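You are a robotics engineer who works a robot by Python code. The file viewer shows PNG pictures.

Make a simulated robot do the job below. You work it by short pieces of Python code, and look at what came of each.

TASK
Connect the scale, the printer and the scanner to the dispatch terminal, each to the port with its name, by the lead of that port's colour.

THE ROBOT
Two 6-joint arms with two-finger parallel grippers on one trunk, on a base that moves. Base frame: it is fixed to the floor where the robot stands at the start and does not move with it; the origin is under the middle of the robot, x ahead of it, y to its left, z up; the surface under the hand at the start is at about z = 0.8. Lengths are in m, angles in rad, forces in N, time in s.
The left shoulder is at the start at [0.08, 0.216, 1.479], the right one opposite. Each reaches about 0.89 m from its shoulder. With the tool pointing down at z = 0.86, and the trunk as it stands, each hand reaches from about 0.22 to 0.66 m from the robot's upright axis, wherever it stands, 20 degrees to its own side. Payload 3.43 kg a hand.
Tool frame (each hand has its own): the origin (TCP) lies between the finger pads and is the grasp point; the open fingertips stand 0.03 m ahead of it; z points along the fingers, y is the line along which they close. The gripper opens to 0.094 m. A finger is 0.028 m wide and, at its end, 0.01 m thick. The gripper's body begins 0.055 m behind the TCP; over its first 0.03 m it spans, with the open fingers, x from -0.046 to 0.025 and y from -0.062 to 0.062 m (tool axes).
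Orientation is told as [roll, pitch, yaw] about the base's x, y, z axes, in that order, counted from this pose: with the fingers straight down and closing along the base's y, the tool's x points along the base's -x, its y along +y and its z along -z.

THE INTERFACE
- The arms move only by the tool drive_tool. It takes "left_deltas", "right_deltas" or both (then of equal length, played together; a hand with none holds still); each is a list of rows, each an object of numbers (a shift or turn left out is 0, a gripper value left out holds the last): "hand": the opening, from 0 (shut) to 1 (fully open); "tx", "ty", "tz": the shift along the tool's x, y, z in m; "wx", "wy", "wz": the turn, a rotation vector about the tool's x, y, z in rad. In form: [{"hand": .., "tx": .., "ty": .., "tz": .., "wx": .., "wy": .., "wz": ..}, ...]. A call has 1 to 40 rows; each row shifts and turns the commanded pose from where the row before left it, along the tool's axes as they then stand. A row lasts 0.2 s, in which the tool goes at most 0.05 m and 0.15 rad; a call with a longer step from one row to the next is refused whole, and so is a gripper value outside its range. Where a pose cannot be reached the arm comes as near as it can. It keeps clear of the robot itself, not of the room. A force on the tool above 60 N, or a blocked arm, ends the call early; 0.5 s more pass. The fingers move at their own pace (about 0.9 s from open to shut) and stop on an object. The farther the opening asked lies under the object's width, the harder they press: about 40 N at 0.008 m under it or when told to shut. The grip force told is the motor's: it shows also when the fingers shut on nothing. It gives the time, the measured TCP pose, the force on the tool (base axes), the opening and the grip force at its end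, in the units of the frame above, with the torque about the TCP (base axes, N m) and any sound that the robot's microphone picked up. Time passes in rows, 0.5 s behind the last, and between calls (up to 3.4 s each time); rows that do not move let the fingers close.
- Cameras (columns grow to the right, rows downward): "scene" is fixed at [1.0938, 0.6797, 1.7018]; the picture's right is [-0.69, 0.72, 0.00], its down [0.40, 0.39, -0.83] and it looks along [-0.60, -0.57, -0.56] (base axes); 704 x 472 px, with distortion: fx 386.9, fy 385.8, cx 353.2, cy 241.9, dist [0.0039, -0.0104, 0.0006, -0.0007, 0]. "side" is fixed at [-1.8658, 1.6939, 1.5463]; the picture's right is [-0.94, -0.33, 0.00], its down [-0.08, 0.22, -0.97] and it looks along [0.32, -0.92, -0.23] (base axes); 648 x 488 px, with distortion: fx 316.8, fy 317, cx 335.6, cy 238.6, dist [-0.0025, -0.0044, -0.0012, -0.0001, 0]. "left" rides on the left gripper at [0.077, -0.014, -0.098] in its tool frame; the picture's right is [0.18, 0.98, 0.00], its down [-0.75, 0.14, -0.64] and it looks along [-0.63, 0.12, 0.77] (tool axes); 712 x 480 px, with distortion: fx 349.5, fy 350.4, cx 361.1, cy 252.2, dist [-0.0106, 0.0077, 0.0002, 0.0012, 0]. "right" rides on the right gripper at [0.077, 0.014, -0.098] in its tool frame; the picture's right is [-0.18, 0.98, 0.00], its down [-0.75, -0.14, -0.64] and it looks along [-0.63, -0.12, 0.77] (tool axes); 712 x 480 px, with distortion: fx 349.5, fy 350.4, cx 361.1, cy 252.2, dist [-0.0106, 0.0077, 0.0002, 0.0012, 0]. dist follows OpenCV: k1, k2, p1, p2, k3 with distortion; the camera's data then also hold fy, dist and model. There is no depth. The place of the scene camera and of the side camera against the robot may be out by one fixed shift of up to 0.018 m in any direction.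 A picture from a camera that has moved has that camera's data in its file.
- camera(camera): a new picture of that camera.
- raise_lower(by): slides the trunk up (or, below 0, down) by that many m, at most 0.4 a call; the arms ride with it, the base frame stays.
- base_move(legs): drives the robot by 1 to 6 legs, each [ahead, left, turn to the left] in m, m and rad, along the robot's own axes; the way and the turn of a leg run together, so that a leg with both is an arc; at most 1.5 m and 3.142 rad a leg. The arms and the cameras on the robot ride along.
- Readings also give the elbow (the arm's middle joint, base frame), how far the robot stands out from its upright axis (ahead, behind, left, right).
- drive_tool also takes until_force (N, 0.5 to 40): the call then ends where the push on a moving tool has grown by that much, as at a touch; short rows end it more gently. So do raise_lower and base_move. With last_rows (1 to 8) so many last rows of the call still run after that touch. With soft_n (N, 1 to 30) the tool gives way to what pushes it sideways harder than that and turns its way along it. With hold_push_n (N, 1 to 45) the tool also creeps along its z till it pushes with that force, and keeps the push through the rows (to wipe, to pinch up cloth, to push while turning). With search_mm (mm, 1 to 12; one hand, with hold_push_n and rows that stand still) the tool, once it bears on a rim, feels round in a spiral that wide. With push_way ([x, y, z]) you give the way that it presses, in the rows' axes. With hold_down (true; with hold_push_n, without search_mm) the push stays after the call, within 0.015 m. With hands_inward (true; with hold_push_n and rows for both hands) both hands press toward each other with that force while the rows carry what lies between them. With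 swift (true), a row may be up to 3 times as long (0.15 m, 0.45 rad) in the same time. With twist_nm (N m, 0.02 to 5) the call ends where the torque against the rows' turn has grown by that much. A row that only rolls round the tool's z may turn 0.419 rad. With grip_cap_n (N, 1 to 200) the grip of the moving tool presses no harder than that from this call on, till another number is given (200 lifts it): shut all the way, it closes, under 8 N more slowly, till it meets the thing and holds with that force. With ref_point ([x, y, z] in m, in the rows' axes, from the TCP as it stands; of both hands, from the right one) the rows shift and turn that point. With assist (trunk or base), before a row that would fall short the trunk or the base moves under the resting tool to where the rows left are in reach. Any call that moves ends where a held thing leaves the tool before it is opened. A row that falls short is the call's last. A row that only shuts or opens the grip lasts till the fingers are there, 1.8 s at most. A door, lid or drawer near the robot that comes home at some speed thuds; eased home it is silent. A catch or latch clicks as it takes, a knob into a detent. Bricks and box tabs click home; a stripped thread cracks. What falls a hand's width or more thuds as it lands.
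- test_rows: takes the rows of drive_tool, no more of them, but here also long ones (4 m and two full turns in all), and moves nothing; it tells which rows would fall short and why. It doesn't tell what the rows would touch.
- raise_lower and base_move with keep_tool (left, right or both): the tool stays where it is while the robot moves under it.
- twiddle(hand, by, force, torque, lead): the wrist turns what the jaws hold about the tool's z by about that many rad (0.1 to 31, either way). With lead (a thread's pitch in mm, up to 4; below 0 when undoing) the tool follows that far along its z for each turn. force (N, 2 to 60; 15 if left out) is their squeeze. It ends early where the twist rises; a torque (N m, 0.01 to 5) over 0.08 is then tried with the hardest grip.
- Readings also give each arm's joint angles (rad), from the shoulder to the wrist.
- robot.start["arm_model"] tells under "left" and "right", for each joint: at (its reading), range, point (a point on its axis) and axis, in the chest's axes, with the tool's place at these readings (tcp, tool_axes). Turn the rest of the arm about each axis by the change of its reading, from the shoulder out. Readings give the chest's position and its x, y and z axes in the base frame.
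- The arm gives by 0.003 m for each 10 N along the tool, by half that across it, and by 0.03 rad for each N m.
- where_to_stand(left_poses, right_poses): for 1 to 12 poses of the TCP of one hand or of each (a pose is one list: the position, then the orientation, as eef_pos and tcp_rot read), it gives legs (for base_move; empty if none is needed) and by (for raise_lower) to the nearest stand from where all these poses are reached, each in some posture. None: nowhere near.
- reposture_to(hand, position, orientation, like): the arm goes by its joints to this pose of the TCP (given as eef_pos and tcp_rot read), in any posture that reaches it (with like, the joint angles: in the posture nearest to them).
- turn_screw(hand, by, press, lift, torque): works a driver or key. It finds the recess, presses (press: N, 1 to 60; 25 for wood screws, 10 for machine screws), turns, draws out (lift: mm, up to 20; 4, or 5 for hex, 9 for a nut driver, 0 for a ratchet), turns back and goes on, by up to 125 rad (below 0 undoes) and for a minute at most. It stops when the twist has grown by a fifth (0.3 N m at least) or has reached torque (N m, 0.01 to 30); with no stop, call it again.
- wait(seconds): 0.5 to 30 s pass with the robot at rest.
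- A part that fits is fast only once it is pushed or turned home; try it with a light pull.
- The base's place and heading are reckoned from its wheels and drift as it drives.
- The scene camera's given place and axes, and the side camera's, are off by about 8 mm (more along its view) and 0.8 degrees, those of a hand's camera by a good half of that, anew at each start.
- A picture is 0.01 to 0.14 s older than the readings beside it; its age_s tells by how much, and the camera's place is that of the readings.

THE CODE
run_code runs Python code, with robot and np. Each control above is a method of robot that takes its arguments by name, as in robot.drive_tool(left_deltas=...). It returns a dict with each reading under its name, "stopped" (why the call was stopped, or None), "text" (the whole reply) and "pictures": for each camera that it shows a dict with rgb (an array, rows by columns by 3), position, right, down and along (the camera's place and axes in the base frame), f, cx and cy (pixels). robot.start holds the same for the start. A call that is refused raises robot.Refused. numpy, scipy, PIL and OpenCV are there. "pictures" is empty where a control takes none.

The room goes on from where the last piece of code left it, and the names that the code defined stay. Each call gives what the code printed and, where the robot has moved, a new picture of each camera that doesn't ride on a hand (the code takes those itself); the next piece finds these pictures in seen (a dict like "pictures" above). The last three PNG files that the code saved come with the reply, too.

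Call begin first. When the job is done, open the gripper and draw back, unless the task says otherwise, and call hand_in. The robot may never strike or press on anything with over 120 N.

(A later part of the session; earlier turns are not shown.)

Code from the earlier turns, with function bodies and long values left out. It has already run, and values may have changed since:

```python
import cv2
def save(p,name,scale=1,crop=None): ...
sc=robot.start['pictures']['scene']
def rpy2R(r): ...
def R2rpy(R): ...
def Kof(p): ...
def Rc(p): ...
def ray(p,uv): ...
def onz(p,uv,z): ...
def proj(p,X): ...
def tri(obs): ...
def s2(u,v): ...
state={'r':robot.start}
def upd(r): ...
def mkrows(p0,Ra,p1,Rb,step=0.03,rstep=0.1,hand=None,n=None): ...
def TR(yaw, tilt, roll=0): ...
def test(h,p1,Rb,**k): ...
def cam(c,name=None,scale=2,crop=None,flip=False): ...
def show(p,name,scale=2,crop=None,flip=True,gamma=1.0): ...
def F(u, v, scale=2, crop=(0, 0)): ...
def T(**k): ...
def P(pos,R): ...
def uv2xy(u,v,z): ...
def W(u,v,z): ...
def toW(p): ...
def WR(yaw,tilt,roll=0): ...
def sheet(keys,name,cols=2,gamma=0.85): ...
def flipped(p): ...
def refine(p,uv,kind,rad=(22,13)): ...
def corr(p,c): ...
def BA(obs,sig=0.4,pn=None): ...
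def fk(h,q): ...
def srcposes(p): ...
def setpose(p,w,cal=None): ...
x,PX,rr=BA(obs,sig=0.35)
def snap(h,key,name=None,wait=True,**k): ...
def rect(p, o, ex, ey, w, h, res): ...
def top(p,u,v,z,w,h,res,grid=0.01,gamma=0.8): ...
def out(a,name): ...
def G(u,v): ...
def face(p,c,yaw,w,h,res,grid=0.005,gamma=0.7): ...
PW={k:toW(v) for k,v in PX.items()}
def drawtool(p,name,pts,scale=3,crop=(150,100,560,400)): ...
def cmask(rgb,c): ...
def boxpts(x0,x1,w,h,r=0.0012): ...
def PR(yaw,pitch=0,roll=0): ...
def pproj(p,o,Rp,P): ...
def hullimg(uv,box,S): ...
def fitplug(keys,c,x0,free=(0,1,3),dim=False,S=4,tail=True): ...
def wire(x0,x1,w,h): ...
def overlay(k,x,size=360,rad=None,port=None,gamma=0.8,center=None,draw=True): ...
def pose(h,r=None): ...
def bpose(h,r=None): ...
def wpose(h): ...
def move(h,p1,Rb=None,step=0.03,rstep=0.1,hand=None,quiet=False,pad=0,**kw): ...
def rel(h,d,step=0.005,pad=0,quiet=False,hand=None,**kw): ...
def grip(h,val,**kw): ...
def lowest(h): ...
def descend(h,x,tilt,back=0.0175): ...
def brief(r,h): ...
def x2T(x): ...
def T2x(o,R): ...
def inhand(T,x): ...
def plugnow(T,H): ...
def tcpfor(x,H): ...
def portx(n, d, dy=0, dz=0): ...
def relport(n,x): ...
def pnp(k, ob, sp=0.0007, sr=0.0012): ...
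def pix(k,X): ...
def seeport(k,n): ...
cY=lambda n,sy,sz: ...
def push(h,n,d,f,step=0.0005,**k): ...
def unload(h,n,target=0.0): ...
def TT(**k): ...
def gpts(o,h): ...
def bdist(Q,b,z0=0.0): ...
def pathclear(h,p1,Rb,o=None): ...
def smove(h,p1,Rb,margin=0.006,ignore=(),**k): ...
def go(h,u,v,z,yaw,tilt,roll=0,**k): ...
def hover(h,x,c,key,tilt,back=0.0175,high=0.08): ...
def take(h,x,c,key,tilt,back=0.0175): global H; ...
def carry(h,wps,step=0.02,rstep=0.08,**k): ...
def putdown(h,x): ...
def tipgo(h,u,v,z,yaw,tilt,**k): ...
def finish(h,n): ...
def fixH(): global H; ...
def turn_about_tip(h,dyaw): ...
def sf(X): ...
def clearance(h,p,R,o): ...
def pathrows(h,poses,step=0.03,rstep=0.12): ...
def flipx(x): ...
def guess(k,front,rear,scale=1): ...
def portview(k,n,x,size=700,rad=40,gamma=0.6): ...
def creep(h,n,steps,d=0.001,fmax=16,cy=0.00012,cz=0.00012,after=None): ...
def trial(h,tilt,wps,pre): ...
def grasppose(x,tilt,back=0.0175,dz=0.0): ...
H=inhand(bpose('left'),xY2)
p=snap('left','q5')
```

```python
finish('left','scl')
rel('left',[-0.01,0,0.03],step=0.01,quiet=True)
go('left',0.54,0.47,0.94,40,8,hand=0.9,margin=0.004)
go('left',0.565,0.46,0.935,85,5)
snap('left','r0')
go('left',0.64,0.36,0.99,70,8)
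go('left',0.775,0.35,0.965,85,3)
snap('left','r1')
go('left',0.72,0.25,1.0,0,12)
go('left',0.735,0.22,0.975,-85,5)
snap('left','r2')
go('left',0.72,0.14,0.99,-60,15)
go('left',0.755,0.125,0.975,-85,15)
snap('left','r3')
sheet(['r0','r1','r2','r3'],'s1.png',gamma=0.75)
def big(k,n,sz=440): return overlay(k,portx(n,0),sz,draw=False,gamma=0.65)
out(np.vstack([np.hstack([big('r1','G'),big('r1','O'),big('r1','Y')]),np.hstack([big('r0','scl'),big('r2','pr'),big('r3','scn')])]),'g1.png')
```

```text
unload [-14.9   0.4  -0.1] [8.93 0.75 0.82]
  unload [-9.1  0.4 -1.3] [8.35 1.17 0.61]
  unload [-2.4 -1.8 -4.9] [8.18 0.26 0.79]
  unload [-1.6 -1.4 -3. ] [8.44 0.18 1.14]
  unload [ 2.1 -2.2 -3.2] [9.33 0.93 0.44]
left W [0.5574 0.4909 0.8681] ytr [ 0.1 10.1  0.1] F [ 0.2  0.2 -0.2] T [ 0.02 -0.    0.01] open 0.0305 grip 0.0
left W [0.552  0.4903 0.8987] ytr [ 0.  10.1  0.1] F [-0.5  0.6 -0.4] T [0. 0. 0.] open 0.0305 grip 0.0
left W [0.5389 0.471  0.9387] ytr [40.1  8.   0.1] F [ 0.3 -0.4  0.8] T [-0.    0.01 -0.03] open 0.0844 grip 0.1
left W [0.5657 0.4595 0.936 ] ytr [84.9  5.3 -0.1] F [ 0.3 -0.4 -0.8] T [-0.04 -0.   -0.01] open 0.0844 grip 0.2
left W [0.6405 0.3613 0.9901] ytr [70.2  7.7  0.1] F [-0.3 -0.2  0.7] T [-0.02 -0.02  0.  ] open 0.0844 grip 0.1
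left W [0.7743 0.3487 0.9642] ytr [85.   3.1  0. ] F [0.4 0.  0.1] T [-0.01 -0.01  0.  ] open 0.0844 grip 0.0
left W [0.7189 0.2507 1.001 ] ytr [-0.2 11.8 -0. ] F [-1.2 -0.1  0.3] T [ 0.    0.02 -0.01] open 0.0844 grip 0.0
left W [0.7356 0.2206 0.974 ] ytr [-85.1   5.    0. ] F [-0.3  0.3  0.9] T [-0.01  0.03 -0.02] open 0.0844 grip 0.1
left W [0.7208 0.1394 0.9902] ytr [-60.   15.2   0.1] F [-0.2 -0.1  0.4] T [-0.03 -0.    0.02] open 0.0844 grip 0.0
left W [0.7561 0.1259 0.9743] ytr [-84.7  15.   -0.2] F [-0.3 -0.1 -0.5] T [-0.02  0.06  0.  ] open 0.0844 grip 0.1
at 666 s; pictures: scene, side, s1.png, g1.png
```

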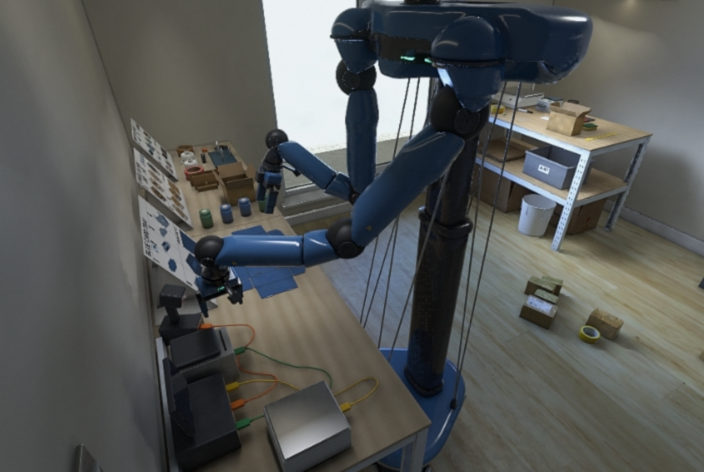

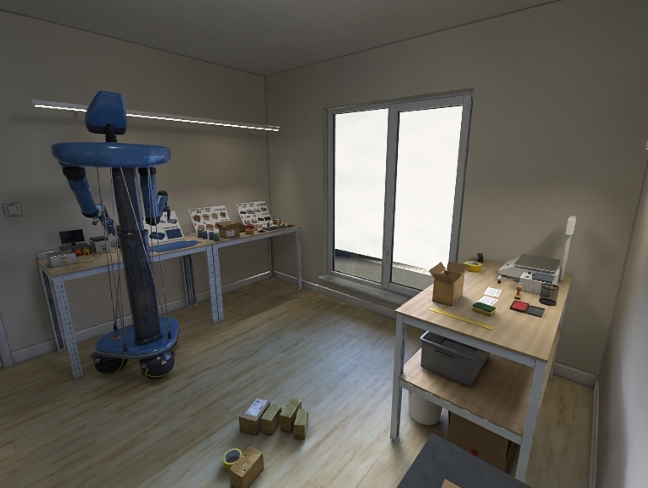

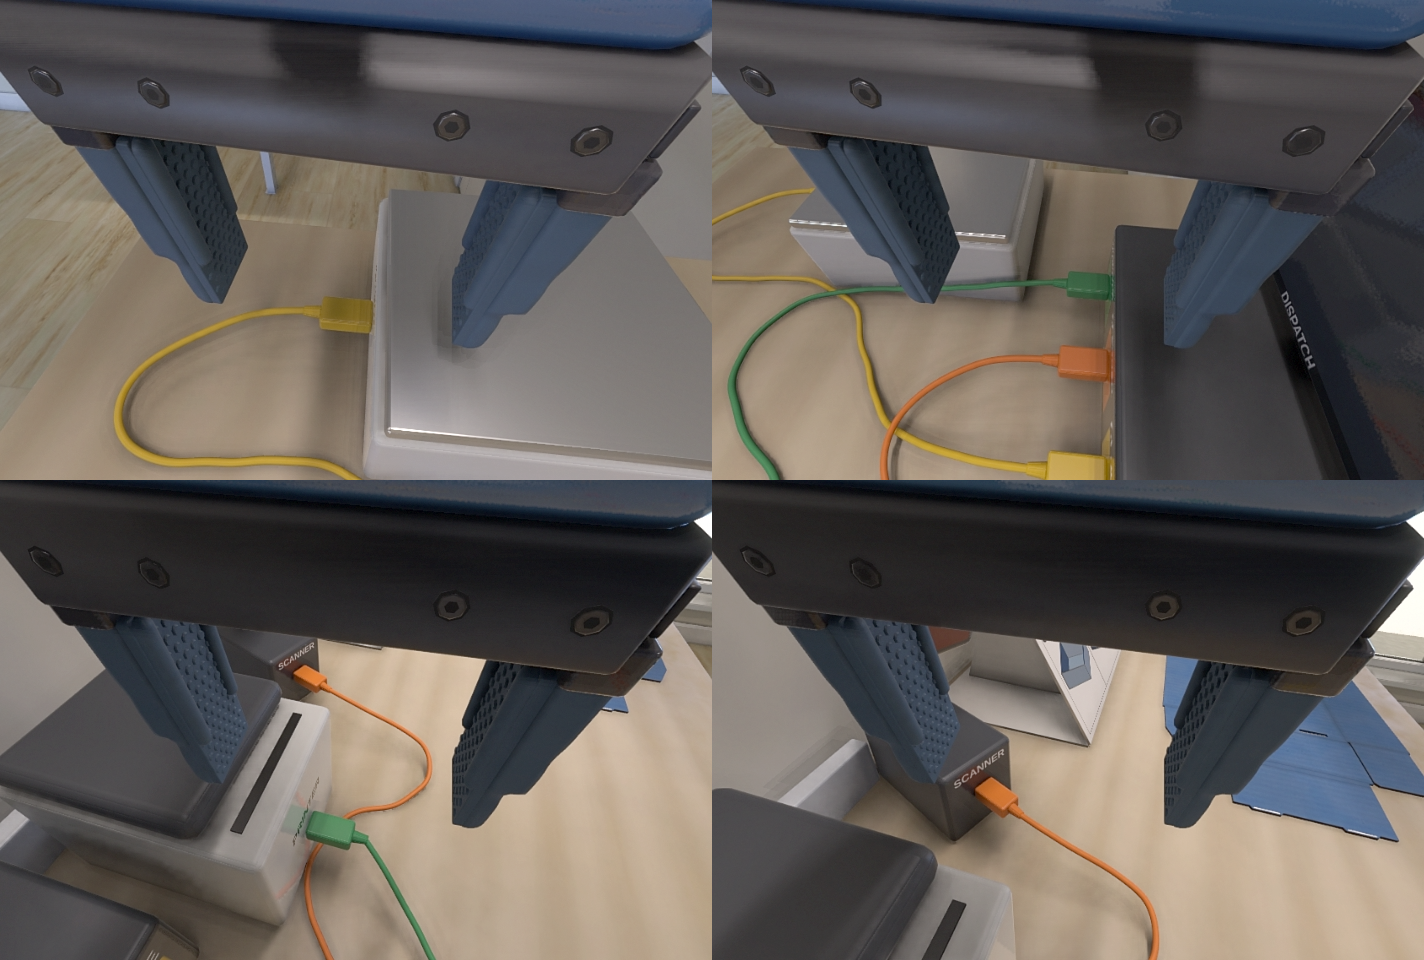

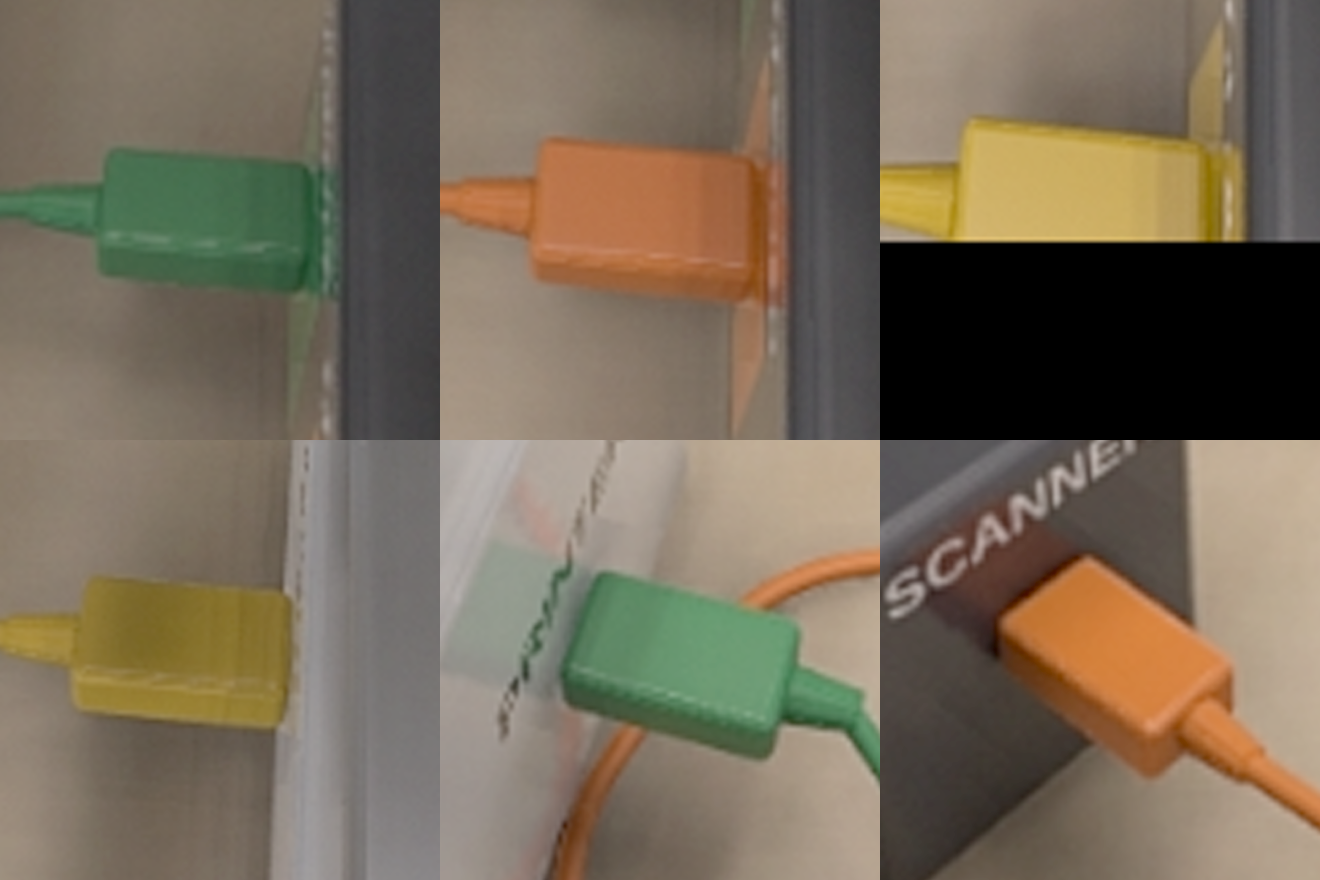

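```python
go('left',0.66,0.20,1.05,-30,18,hand=1.0)
go('left',0.60,0.38,1.10,0,20)
go('right',0.56,-0.10,1.10,0,20,hand=1.0)
r=upd(robot.base_move(legs=[[-0.15,0,0]])); print(r['stopped'],r['robot x, y, heading'])
r=upd(robot.wait(seconds=5)); brief(r,'left'); brief(r,'right')
s2_=robot.camera(camera='scene')['pictures']['scene']
a=np.hstack([np.asarray(q['rgb'])[110:472,110:440] for q in (sc,s2_)])
out(cv2.resize((255*(a/255.)**0.75).astype(np.uint8),None,fx=2.2,fy=2.2,interpolation=cv2.INTER_CUBIC),'cmp.png')
snap('left','z0','z0.png',scale=1.6,gamma=0.8)
print('scale port moved by',np.linalg.norm(PW['scl']-toW(PX['scl'])))
```

```text
left W [0.6593 0.2004 1.0515] ytr [-30.1  17.9   0.2] F [-0.4 -0.7 -0.3] T [0.02 0.01 0.  ] open 0.0937 grip 0.1
left W [0.5994 0.379  1.0989] ytr [-0.3 20.3 -0.2] F [ 0.9 -0.5  0. ] T [0. 0. 0.] open 0.0937 grip 0.0
right W [ 0.5601 -0.1002  1.1   ] ytr [ 0.1 19.9 -0.1] F [-0.9 -0.3  0.4] T [ 0.02 -0.02 -0.01] open 0.0939 grip 0.2
None [0.0871, 0.1674, -0.341]
left W [0.4505 0.3778 1.1005] ytr [-0.5 20.4 -0.2] F [-0.6  0.6 -0.9] T [ 0.01 -0.03 -0.03] open 0.0937 grip 0.0
right W [ 0.4089 -0.1021  1.1001] ytr [-0.  19.9 -0.1] F [-1.  -0.4  0.3] T [-0.03 -0.01 -0.02] open 0.0939 grip 0.1
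scale port moved by 0.03366398543274304
at 680 s; pictures: scene, side, cmp.png, z0.png
```

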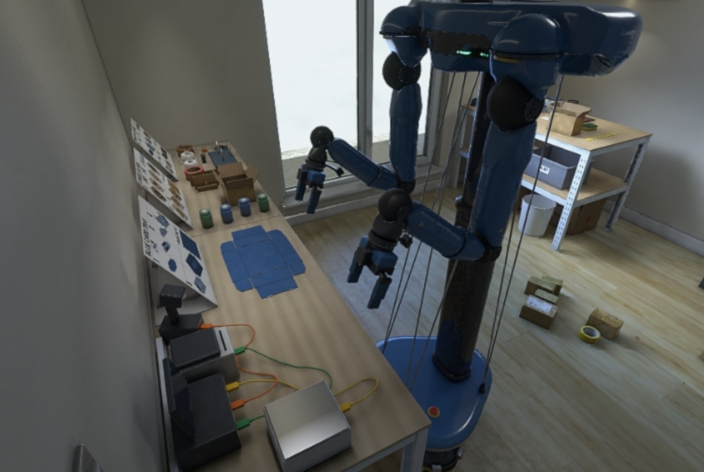

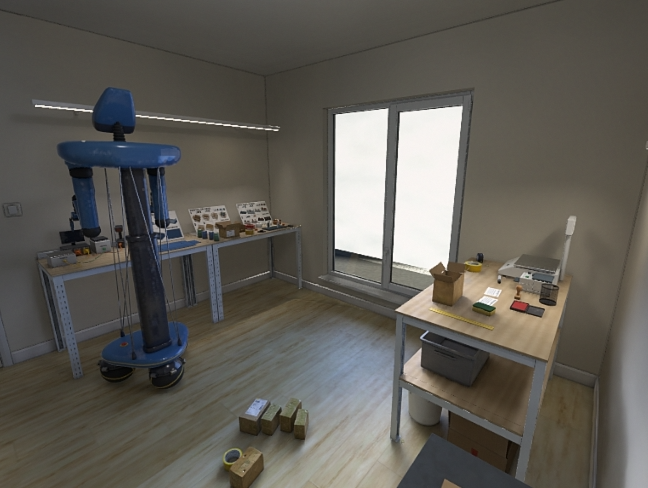

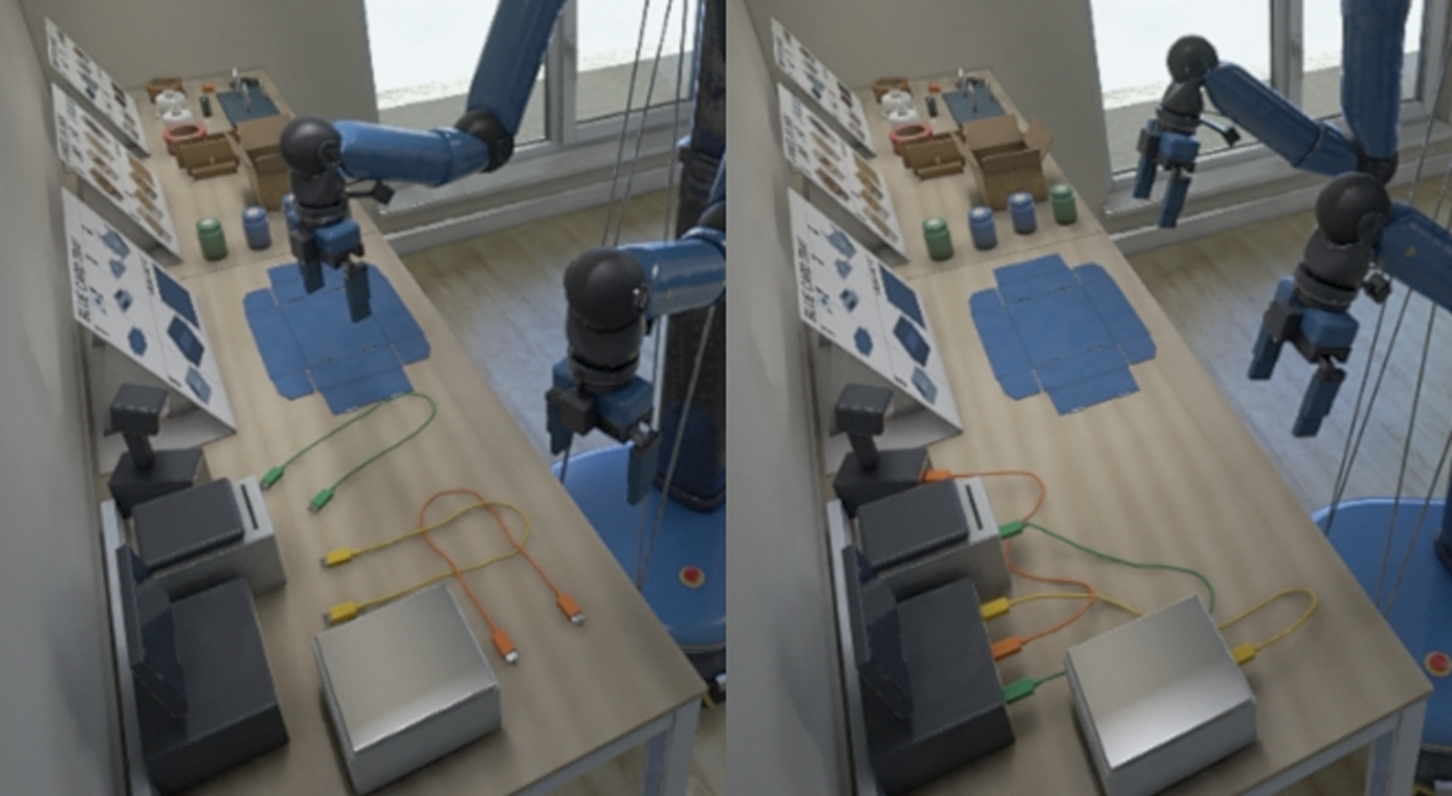

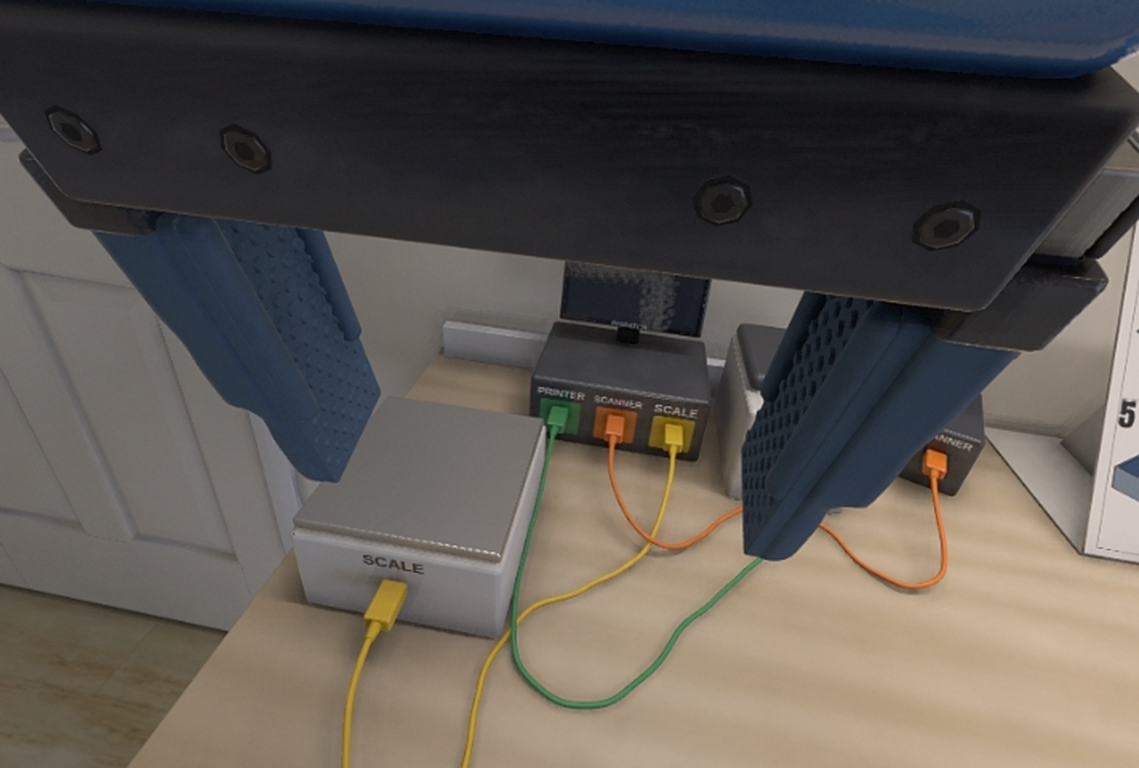

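Request:
hand_in()

```text
Handed in.
```

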